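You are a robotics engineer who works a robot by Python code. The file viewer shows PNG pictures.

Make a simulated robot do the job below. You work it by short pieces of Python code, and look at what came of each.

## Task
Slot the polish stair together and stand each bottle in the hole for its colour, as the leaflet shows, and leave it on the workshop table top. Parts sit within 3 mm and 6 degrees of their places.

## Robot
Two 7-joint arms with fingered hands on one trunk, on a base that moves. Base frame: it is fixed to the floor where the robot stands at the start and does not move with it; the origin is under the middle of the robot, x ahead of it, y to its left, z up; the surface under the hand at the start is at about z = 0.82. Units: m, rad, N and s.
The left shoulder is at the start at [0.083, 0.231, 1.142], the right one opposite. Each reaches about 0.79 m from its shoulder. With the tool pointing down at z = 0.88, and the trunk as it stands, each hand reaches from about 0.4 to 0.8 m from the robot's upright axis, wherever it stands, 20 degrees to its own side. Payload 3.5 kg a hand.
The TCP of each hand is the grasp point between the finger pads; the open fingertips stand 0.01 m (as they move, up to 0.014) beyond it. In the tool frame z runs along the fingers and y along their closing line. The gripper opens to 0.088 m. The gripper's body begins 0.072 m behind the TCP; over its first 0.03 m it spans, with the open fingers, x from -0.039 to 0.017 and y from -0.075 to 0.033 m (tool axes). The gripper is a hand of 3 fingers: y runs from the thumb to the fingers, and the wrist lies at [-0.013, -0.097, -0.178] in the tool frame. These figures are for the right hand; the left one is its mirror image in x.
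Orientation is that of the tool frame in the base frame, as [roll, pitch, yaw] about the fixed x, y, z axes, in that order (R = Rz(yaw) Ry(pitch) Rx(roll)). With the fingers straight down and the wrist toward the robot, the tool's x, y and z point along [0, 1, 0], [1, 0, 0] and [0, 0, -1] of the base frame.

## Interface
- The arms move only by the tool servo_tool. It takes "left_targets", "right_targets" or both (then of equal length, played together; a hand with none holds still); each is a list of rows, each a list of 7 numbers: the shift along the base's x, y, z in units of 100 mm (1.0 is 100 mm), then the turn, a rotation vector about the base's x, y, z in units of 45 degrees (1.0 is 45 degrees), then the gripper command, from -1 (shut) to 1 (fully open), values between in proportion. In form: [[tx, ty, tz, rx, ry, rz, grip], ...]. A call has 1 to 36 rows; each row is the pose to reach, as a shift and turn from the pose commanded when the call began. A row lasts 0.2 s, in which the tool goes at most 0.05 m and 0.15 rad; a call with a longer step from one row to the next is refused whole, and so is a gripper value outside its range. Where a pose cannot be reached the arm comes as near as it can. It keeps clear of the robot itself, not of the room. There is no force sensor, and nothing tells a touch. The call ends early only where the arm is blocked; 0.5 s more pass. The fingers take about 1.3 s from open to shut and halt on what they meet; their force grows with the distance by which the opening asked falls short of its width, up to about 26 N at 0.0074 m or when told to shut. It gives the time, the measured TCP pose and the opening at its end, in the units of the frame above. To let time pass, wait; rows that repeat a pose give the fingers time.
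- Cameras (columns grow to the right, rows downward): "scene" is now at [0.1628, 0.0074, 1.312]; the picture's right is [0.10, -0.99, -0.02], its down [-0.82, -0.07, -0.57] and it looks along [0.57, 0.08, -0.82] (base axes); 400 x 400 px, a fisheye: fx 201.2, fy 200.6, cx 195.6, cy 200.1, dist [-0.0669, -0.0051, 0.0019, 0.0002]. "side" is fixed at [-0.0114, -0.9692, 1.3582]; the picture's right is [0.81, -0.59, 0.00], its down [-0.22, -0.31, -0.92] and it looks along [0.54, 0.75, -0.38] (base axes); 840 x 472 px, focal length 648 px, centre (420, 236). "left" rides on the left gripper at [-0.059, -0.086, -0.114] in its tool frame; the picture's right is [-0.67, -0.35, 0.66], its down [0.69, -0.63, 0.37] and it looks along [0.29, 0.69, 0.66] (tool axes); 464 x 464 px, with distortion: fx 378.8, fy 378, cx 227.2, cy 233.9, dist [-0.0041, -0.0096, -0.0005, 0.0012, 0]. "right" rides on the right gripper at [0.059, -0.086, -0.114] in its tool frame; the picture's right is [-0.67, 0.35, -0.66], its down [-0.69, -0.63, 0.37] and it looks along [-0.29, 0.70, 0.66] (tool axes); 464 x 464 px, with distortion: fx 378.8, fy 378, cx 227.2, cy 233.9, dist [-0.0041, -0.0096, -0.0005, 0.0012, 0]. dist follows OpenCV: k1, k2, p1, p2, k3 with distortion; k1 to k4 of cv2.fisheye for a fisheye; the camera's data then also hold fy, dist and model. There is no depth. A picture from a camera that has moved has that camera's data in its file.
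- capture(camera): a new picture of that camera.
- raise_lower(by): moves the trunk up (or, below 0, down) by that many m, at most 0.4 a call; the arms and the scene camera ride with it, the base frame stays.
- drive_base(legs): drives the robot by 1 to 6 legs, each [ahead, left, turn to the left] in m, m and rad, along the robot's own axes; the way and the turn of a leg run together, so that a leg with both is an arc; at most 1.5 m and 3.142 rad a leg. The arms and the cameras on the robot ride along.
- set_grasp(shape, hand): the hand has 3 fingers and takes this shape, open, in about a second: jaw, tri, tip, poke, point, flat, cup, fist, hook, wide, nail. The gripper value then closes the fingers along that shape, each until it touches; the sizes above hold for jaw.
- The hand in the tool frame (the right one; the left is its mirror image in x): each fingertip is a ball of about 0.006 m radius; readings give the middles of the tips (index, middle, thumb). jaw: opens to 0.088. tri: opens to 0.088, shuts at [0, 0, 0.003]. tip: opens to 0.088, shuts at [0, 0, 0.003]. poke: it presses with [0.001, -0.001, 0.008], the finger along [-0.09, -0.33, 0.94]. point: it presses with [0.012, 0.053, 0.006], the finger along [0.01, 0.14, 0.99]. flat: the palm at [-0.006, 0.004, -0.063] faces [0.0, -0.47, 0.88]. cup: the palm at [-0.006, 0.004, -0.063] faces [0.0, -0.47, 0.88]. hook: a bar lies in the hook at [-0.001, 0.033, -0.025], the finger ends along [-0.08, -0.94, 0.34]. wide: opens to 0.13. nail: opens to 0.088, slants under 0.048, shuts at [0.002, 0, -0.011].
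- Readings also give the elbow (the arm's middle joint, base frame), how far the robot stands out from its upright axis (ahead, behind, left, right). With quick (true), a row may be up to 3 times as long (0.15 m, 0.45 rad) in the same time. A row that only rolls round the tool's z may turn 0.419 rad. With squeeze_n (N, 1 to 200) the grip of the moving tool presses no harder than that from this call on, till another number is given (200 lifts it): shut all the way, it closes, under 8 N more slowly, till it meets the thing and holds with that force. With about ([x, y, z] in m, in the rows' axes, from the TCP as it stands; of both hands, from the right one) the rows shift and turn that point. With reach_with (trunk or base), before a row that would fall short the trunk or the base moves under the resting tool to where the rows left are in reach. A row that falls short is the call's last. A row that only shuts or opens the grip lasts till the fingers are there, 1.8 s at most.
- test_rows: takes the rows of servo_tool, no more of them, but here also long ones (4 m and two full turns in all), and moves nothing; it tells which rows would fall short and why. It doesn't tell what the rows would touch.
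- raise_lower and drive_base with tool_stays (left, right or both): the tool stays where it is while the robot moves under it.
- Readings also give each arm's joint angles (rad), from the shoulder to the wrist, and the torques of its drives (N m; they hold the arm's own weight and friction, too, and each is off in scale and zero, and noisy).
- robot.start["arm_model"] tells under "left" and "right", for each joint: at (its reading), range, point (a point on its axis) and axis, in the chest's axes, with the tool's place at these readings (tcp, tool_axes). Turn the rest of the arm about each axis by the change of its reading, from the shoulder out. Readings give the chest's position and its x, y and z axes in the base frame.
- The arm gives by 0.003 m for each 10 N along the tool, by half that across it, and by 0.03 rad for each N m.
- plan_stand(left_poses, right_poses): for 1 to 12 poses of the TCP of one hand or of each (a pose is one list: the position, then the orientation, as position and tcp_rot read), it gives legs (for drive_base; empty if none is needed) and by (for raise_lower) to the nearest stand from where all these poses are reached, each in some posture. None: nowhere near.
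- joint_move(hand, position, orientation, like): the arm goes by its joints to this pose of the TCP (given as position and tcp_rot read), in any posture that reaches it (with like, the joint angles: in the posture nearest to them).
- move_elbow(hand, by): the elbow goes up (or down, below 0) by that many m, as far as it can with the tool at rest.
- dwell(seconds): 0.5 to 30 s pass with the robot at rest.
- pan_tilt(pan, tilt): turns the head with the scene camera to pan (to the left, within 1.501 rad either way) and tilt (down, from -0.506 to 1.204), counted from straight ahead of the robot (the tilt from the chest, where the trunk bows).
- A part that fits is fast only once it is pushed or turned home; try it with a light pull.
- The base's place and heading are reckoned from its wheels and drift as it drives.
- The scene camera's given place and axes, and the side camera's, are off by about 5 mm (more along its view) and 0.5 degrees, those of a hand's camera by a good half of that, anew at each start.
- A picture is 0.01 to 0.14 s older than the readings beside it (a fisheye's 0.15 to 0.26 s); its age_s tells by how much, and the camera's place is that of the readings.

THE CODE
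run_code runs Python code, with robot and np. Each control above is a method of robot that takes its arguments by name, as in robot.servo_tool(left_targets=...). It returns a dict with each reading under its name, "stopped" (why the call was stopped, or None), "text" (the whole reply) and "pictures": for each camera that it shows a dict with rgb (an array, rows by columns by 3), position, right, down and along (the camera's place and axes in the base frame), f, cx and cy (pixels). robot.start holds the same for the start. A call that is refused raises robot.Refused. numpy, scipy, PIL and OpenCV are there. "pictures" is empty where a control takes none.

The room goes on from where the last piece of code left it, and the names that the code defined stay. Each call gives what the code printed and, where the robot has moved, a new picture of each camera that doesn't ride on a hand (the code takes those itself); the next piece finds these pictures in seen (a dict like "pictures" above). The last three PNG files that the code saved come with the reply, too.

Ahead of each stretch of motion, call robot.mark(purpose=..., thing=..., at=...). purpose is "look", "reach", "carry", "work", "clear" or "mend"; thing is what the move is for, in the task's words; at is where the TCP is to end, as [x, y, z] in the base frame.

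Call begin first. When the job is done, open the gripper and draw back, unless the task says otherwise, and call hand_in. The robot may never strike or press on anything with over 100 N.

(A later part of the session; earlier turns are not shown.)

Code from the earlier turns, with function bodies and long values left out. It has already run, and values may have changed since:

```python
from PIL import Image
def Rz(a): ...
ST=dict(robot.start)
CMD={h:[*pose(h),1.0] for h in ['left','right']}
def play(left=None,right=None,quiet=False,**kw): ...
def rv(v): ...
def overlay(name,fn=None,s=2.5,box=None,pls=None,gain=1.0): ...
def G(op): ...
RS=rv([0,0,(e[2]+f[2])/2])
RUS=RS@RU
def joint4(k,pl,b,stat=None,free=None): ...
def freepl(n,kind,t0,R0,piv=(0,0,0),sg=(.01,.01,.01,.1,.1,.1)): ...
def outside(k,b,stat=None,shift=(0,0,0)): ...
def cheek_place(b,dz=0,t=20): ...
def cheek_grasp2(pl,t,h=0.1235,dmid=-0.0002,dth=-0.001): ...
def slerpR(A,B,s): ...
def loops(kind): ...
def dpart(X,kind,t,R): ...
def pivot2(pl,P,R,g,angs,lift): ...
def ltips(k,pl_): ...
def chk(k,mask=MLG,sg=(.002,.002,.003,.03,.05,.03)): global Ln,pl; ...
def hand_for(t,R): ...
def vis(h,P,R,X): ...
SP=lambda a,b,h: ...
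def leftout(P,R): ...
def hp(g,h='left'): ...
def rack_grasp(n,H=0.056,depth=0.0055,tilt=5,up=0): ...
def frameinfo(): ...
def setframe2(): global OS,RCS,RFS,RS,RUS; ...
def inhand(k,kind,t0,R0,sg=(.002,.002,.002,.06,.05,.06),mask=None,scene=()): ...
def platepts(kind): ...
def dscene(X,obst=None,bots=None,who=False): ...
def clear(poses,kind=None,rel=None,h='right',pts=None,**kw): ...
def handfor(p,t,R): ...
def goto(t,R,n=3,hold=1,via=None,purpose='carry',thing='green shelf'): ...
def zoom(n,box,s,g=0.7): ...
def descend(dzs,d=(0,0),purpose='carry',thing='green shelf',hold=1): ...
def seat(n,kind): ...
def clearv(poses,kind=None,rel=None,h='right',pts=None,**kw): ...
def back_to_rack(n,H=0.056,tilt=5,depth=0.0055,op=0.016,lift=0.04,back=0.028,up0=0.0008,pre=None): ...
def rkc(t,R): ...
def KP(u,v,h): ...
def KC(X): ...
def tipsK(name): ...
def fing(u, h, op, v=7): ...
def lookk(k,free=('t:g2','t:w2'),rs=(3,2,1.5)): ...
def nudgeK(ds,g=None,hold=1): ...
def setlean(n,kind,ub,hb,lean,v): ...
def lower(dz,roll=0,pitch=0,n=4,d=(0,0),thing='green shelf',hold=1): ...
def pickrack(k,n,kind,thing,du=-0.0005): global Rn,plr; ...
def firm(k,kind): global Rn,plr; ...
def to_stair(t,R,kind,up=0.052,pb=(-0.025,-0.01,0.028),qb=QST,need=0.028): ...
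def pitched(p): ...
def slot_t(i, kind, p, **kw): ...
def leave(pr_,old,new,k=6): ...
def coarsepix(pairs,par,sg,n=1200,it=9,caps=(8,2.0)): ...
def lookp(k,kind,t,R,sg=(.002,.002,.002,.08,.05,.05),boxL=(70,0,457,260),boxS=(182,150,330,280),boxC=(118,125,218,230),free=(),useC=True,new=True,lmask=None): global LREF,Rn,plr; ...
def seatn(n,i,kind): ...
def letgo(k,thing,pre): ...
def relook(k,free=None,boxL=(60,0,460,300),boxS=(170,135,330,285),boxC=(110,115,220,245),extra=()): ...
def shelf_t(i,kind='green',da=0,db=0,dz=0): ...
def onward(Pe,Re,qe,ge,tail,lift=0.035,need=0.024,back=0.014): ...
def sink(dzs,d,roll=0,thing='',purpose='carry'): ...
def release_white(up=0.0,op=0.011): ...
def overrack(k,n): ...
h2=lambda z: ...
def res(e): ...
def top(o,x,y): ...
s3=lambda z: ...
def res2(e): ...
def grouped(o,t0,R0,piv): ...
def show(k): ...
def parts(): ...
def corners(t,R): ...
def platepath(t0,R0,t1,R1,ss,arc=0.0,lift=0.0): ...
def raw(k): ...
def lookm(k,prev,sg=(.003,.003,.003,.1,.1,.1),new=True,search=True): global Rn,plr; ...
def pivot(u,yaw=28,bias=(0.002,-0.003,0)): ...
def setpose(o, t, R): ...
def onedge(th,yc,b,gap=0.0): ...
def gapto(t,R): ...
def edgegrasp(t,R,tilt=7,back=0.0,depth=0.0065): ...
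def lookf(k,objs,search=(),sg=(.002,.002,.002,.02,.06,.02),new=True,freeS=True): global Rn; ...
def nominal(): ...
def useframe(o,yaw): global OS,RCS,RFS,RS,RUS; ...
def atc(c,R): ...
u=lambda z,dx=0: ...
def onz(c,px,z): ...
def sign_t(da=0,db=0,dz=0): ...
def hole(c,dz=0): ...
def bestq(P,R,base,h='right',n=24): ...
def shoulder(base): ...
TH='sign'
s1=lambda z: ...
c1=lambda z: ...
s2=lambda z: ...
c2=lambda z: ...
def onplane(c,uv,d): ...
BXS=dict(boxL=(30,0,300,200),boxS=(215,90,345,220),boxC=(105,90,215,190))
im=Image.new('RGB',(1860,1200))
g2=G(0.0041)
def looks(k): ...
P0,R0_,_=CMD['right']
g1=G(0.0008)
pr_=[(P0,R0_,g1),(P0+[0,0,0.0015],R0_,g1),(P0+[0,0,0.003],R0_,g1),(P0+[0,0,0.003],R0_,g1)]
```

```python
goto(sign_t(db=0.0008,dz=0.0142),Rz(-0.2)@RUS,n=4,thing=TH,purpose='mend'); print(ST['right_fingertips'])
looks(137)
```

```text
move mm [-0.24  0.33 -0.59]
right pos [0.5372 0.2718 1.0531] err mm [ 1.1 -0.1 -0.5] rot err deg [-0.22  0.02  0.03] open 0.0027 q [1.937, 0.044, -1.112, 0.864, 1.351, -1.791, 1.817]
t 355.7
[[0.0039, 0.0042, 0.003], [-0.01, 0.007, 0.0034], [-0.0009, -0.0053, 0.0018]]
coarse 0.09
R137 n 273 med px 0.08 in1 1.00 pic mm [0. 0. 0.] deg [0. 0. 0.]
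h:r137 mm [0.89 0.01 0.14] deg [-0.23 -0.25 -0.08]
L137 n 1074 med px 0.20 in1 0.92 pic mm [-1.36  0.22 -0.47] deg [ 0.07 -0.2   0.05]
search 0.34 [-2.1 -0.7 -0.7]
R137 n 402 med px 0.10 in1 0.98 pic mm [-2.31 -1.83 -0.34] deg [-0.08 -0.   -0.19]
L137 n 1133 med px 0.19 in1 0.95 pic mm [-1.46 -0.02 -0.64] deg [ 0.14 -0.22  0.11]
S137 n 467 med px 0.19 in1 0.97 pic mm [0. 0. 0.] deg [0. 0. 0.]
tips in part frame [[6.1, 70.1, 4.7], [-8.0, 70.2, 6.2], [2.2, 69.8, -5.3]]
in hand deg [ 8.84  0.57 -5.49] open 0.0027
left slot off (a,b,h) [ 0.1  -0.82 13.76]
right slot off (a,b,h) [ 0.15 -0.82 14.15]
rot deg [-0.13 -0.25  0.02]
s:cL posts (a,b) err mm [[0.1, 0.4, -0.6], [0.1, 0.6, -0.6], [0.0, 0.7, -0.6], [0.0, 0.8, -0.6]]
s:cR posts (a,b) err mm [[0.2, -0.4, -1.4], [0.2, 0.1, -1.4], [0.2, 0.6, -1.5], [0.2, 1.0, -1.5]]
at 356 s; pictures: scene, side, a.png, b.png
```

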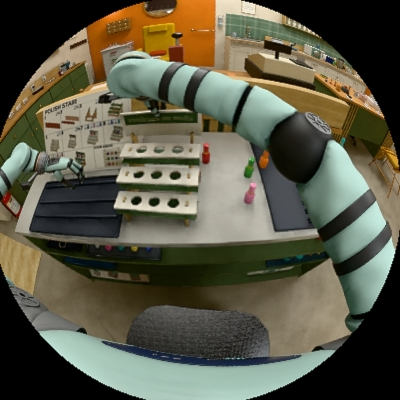

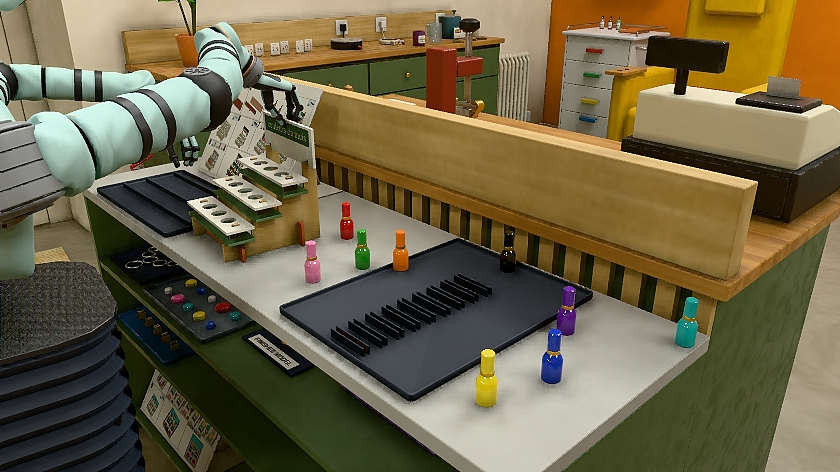

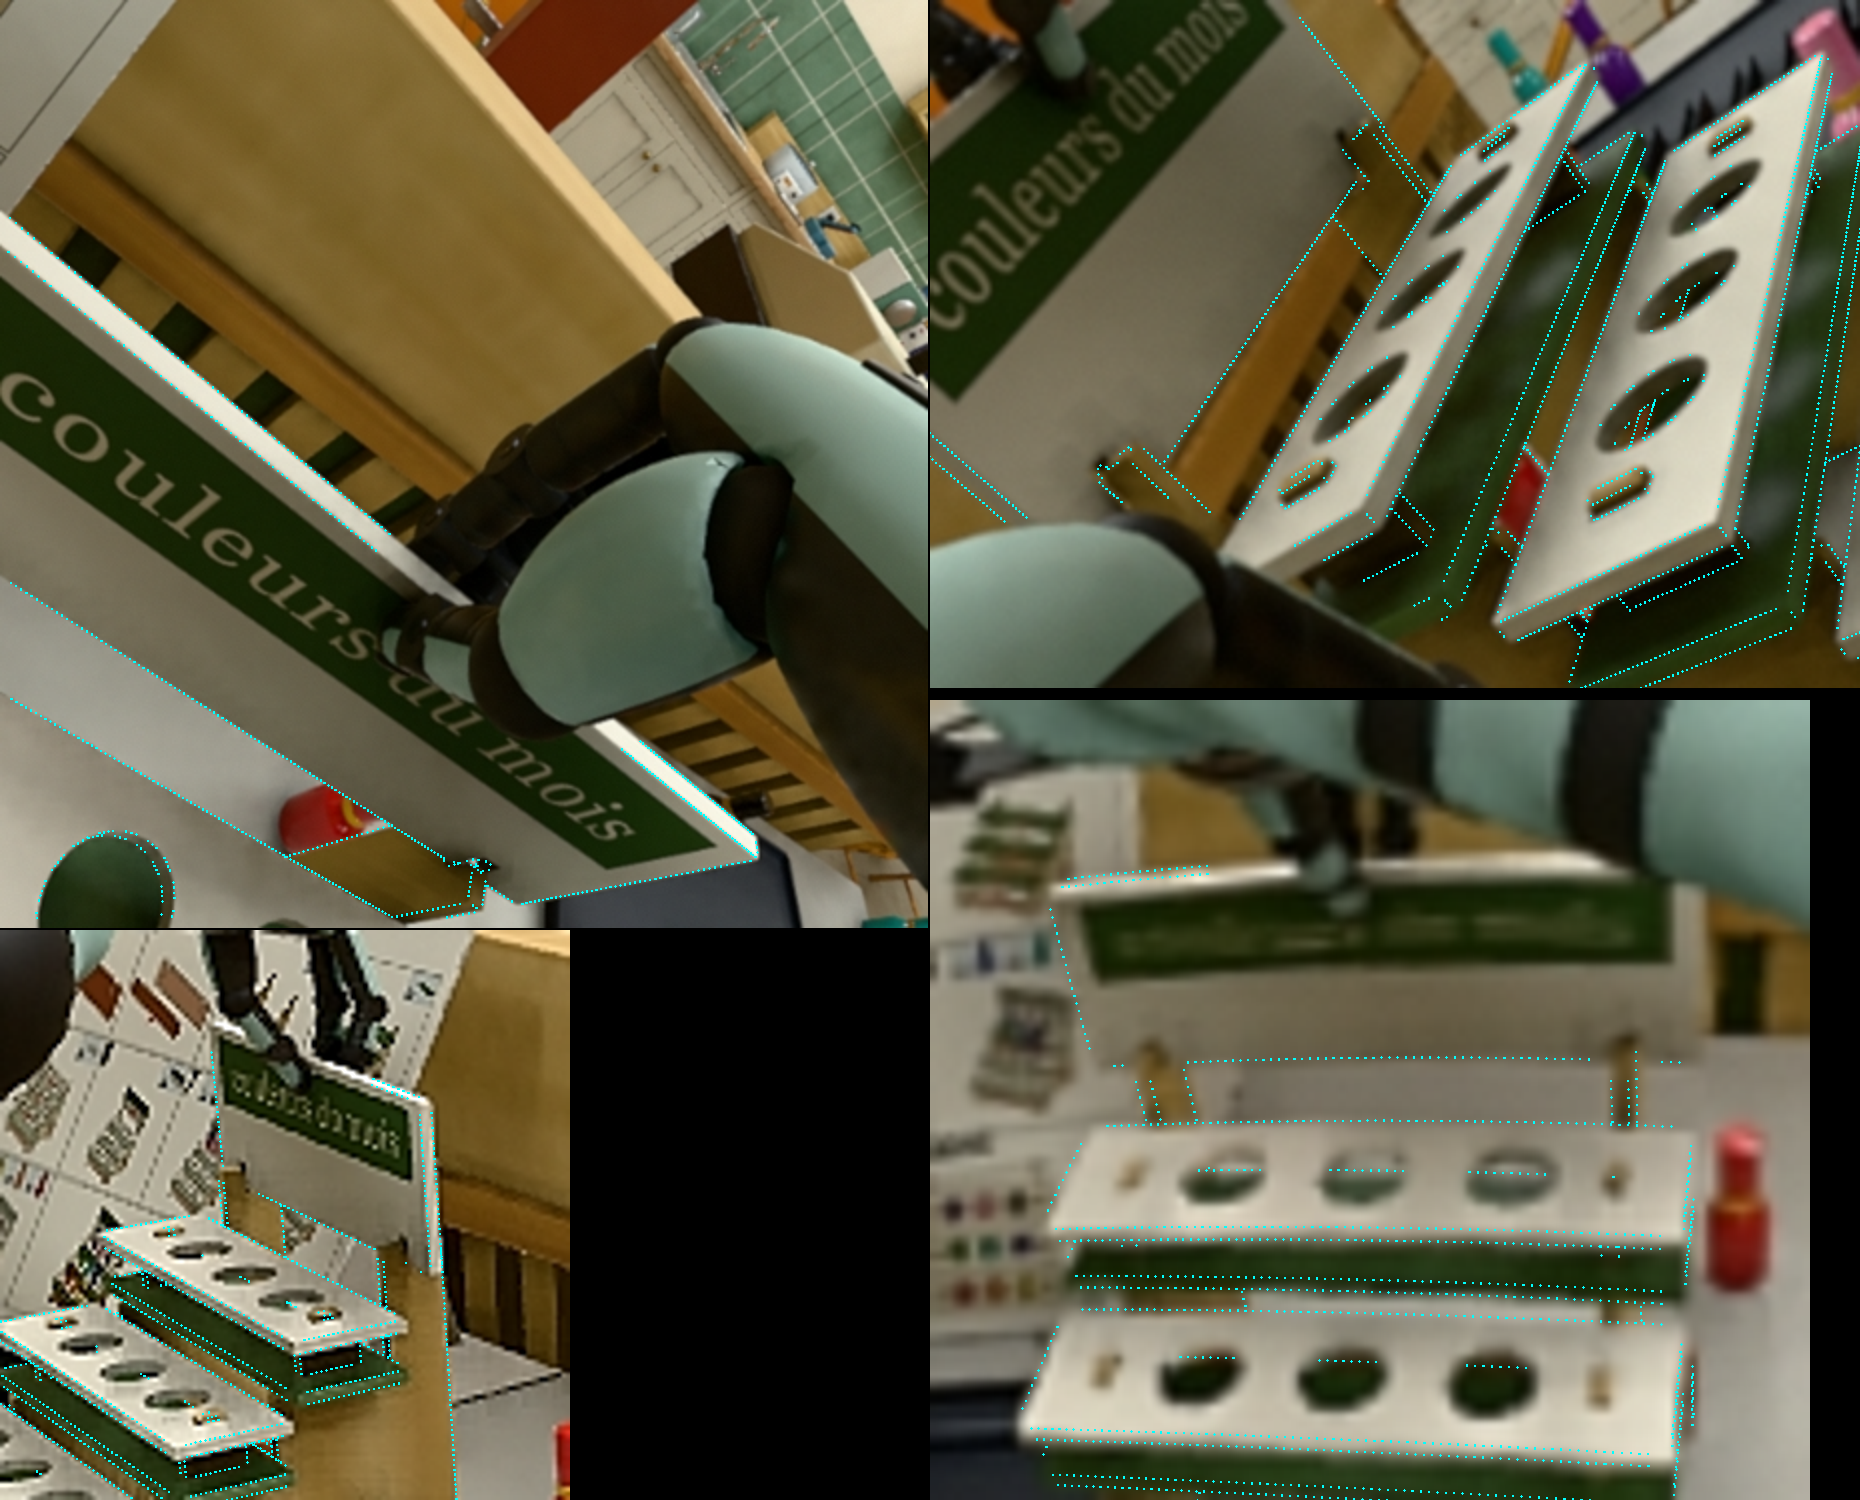

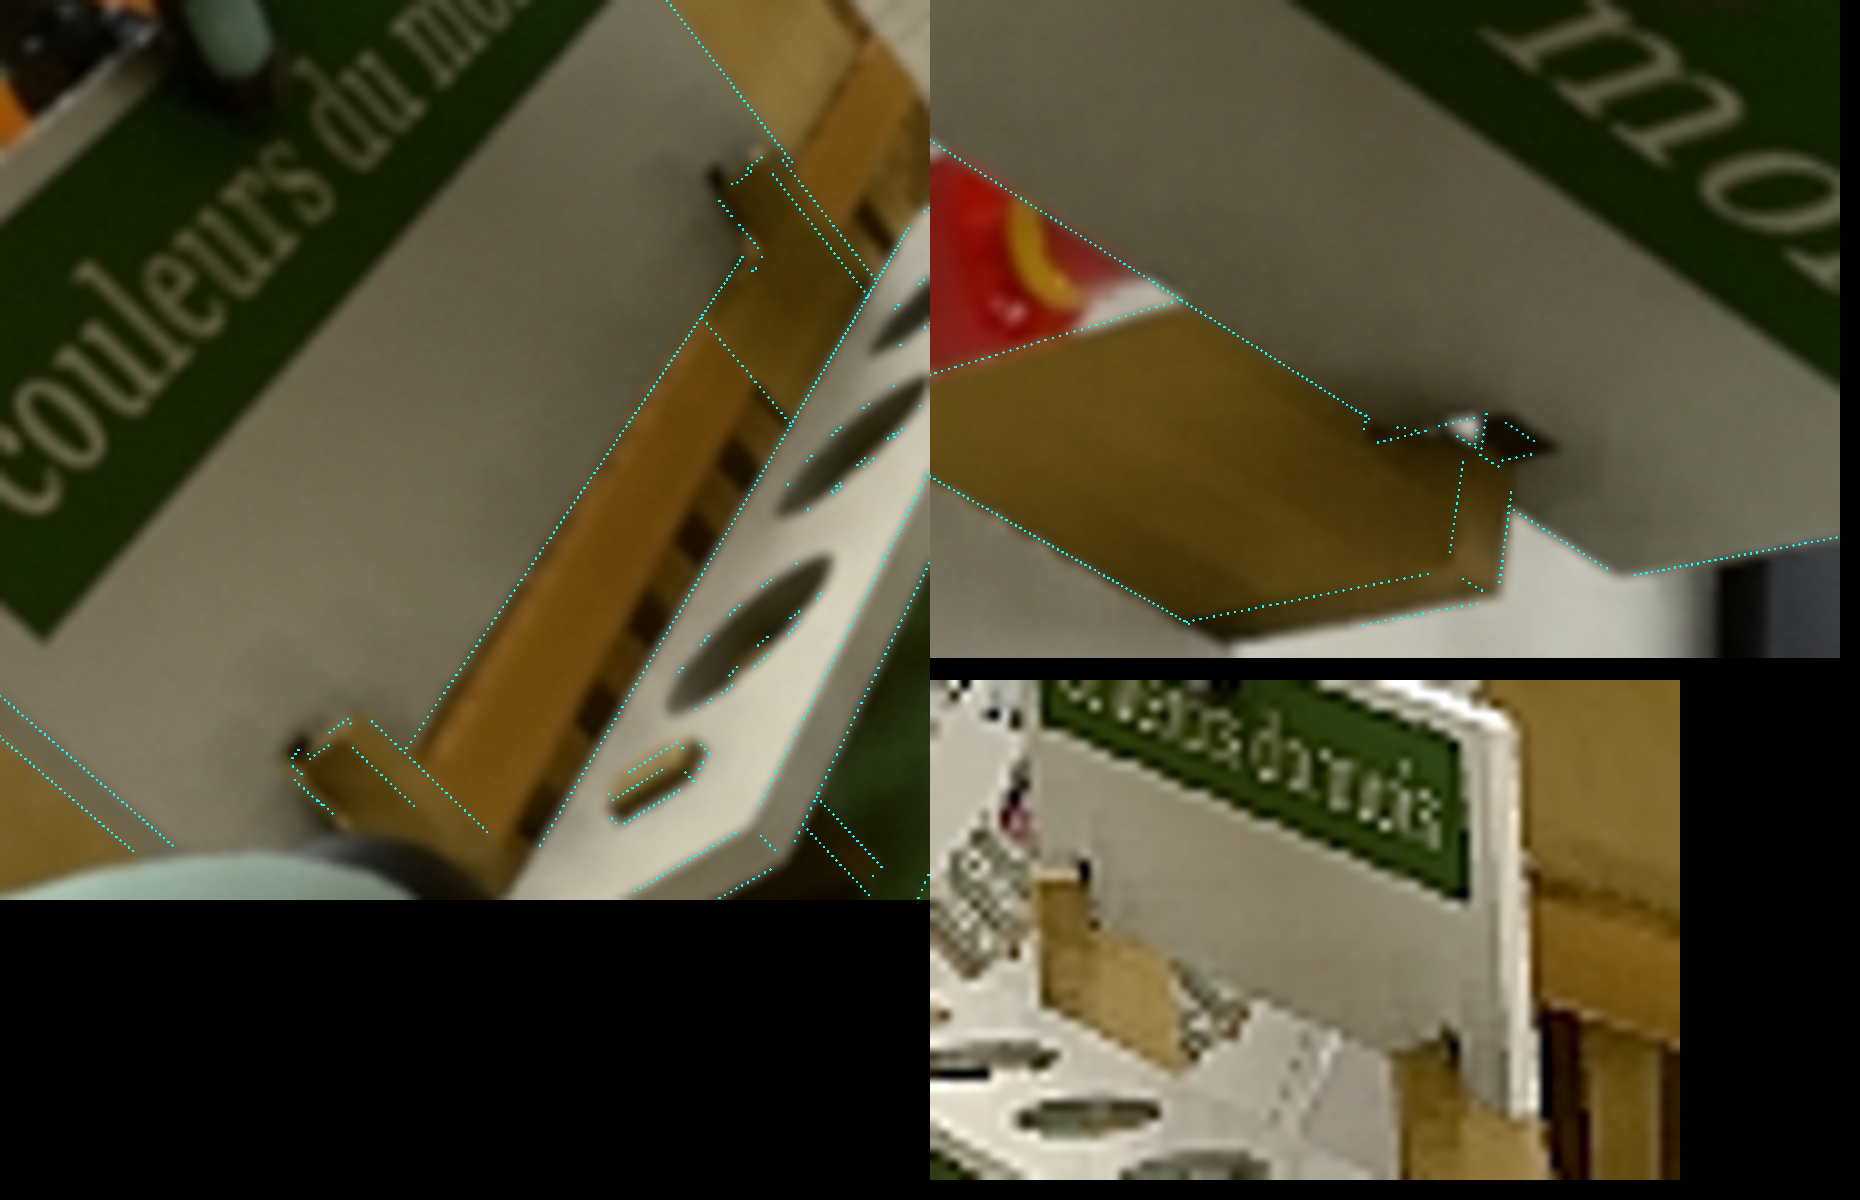

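```python
sink([1,3,5,7],(0.0,0.8),thing=TH,purpose='work'); print(ST['right_fingertips'],ST['right_joint torques'])
looks(138)
```

```text
right pos [0.5369 0.2738 1.0466] err mm [0.8 1.1 0. ] rot err deg [-0.22  0.02  0.03] open 0.0025 q [1.95, 0.049, -1.157, 0.869, 1.375, -1.766, 1.829]
t 356.9
[[0.0039, 0.0042, 0.003], [-0.01, 0.007, 0.0034], [-0.0016, -0.0064, 0.0012]] [14.75, 6.16, 4.29, 0.19, -0.47, -0.12, 0.03]
coarse 0.16
R138 n 265 med px 0.05 in1 0.99 pic mm [0. 0. 0.] deg [0. 0. 0.]
h:r138 mm [-0.02  0.12  0.21] deg [ 0.03 -0.45 -0.07]
L138 n 1096 med px 0.21 in1 0.91 pic mm [-1.41  0.29 -0.55] deg [ 0.08 -0.23  0.09]
search 0.31 [-2.  -0.7 -0. ]
R138 n 398 med px 0.09 in1 0.98 pic mm [-2.01 -1.22 -0.38] deg [ 0.03 -0.07 -0.09]
L138 n 1159 med px 0.20 in1 0.94 pic mm [-1.42  0.04 -0.92] deg [ 0.16 -0.21  0.09]
S138 n 470 med px 0.20 in1 0.95 pic mm [0. 0. 0.] deg [0. 0. 0.]
tips in part frame [[6.7, 70.5, 4.4], [-7.5, 70.4, 5.9], [2.2, 70.6, -6.8]]
in hand deg [ 8.92  0.15 -5.58] open 0.0025
left slot off (a,b,h) [ 0.26 -0.36  5.26]
right slot off (a,b,h) [ 0.27 -0.34  7.66]
rot deg [-0.81 -0.16  0.01]
s:cL posts (a,b) err mm [[0.0, 0.5, -0.6], [-0.0, 0.7, -0.6], [-0.1, 0.9, -0.5], [-0.1, 1.0, -0.4]]
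s:cR posts (a,b) err mm [[0.3, -0.4, -1.5], [0.3, 0.2, -1.5], [0.3, 0.7, -1.4], [0.3, 1.1, -1.4]]
at 357 s; pictures: scene, side, a.png, b.png
```

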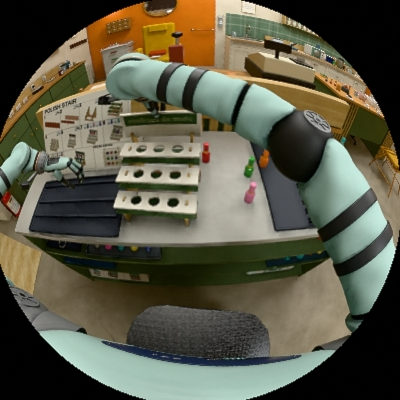

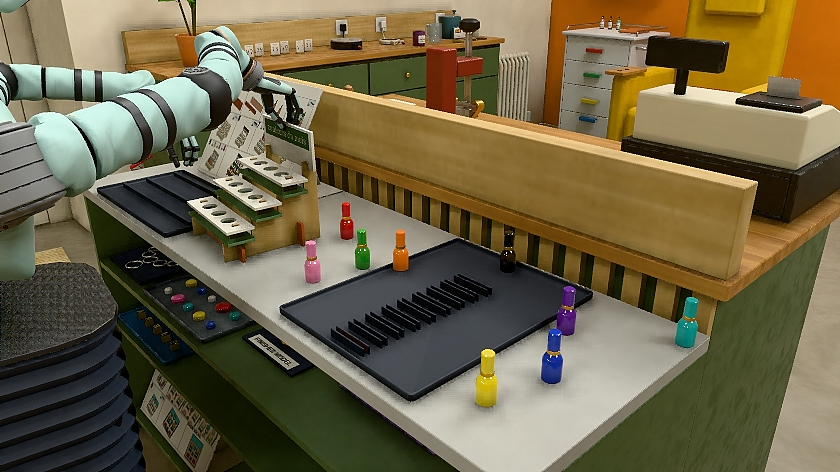

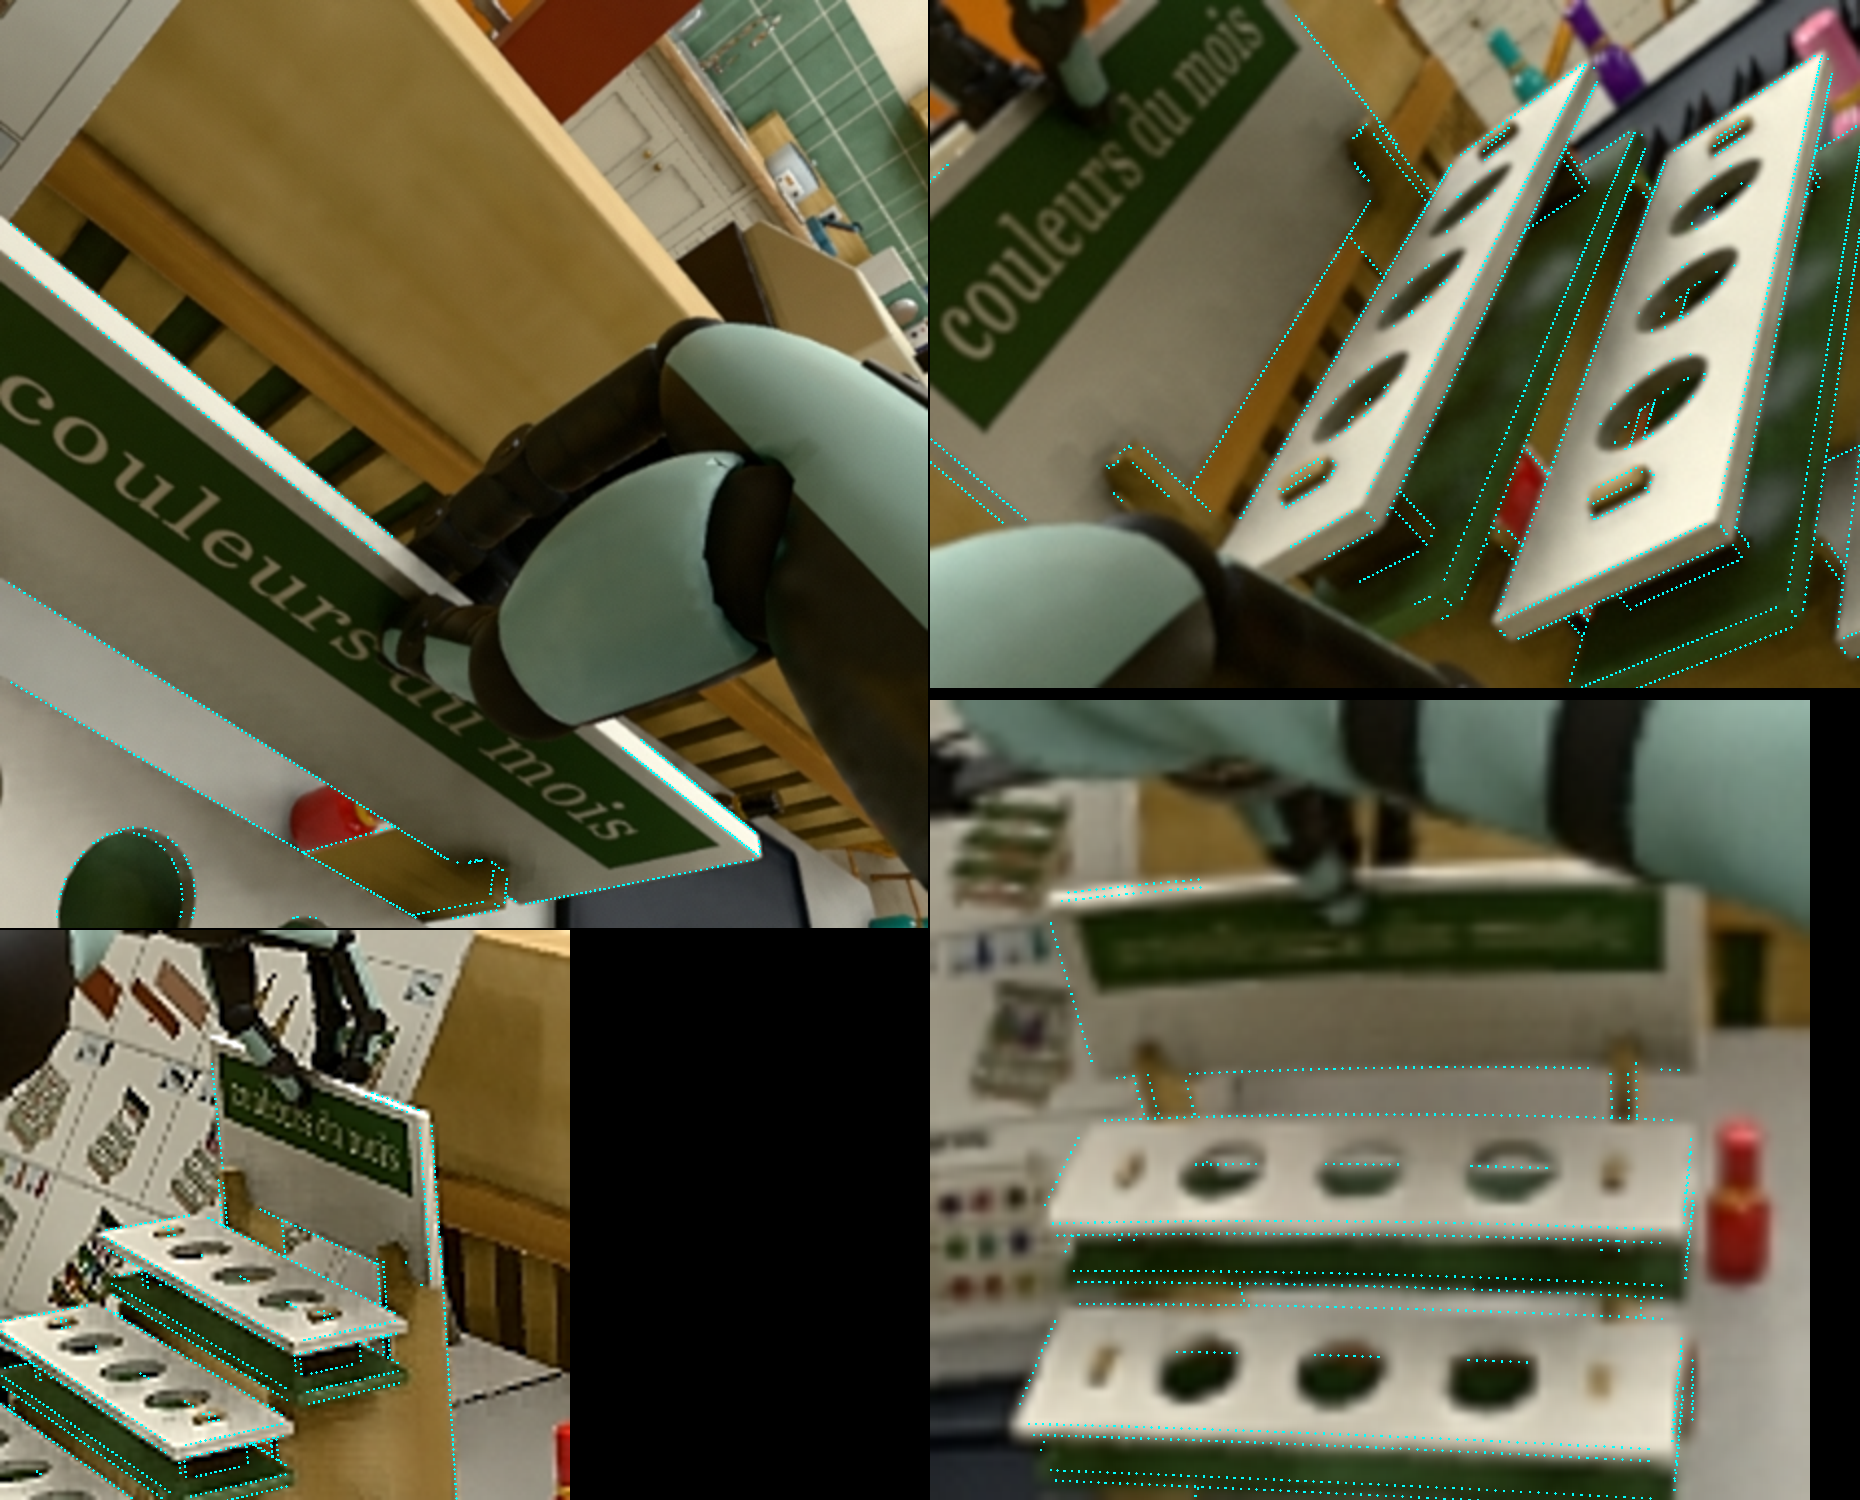

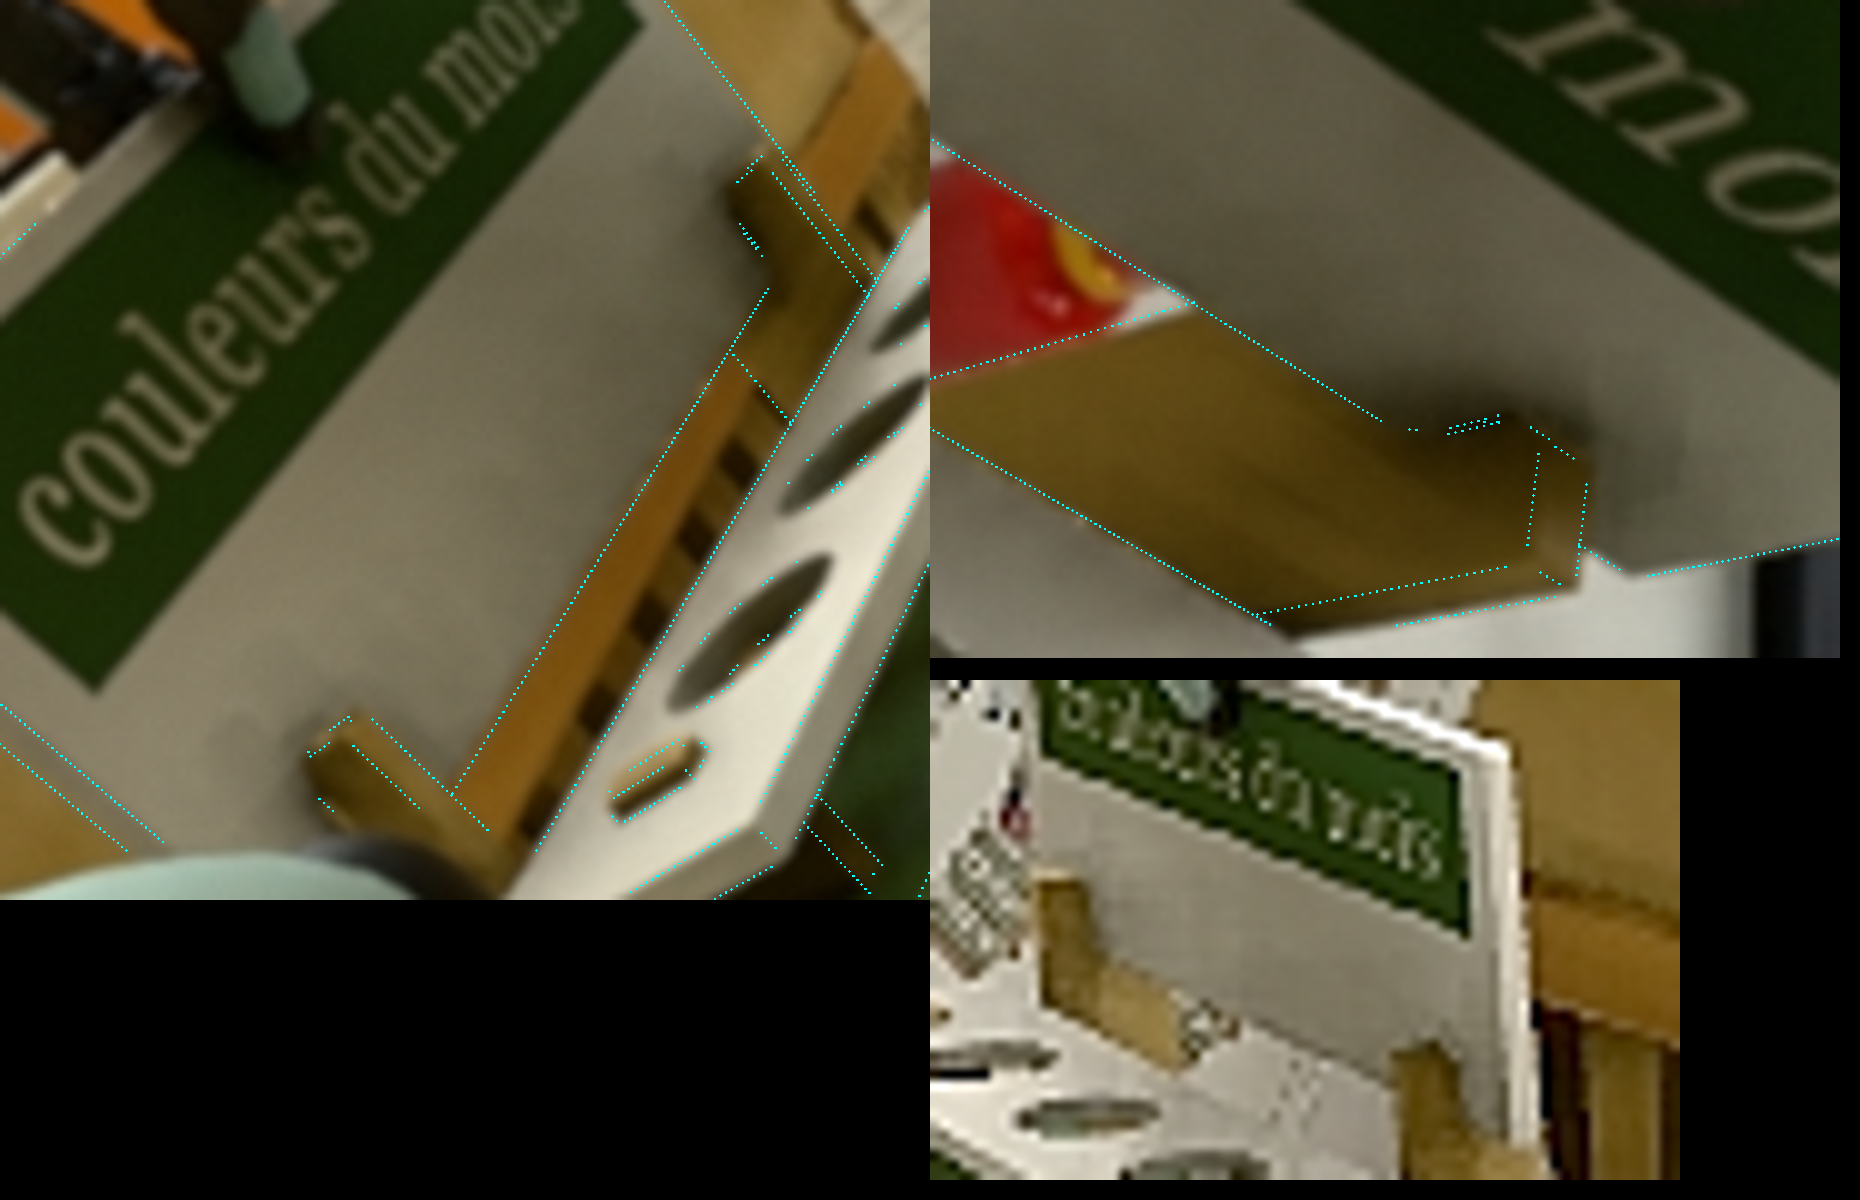

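```python
sink([2,4.5,7,8.5,9.2],(0.0,0.0),roll=0.5,thing=TH,purpose='work'); print(ST['right_fingertips'],ST['right_joint torques'])
looks(139)
```

```text
right pos [0.5345 0.2728 1.0369] err mm [-1.6  0.1 -0.5] rot err deg [-0.19  0.2   0.03] open 0.0021 q [1.93, 0.056, -1.164, 0.894, 1.365, -1.761, 1.848]
t 358.2
[[0.0043, 0.0045, 0.0026], [-0.01, 0.007, 0.0034], [-0.0018, -0.0069, 0.0005]] [14.5, 5.18, 4.23, -0.08, -0.26, -0.05, 0.01]
coarse 0.22
R139 n 257 med px 0.04 in1 1.00 pic mm [0. 0. 0.] deg [0. 0. 0.]
h:r139 mm [-0.29 -0.06  0.15] deg [-1.38  0.46 -0.05]
L139 n 1085 med px 0.19 in1 0.92 pic mm [-1.35  0.06 -0.58] deg [ 0.1  -0.2   0.06]
search 0.3 [-1.  -2.9 -0.2]
R139 n 418 med px 0.12 in1 0.99 pic mm [-1.07 -1.95  0.68] deg [ 0.01 -0.01 -0.14]
L139 n 1141 med px 0.19 in1 0.96 pic mm [-1.12 -0.04 -0.66] deg [ 0.13 -0.16  0.08]
S139 n 469 med px 0.20 in1 0.97 pic mm [0. 0. 0.] deg [0. 0. 0.]
tips in part frame [[6.7, 70.3, 5.3], [-7.8, 69.9, 6.4], [1.8, 71.0, -6.9]]
in hand deg [ 7.37  0.65 -5.74] open 0.0021
left slot off (a,b,h) [ 0.26  0.54 -0.47]
right slot off (a,b,h) [ 1.    0.54 -1.25]
rot deg [ 0.27 -1.71  0.25]
s:cL posts (a,b) err mm [[-0.0, 0.5, -0.6], [-0.1, 0.7, -0.6], [-0.1, 0.9, -0.5], [-0.2, 1.1, -0.4]]
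s:cR posts (a,b) err mm [[0.4, -0.4, -1.5], [0.3, 0.2, -1.4], [0.3, 0.8, -1.4], [0.3, 1.3, -1.3]]
at 358 s; pictures: scene, side, a.png, b.png
```

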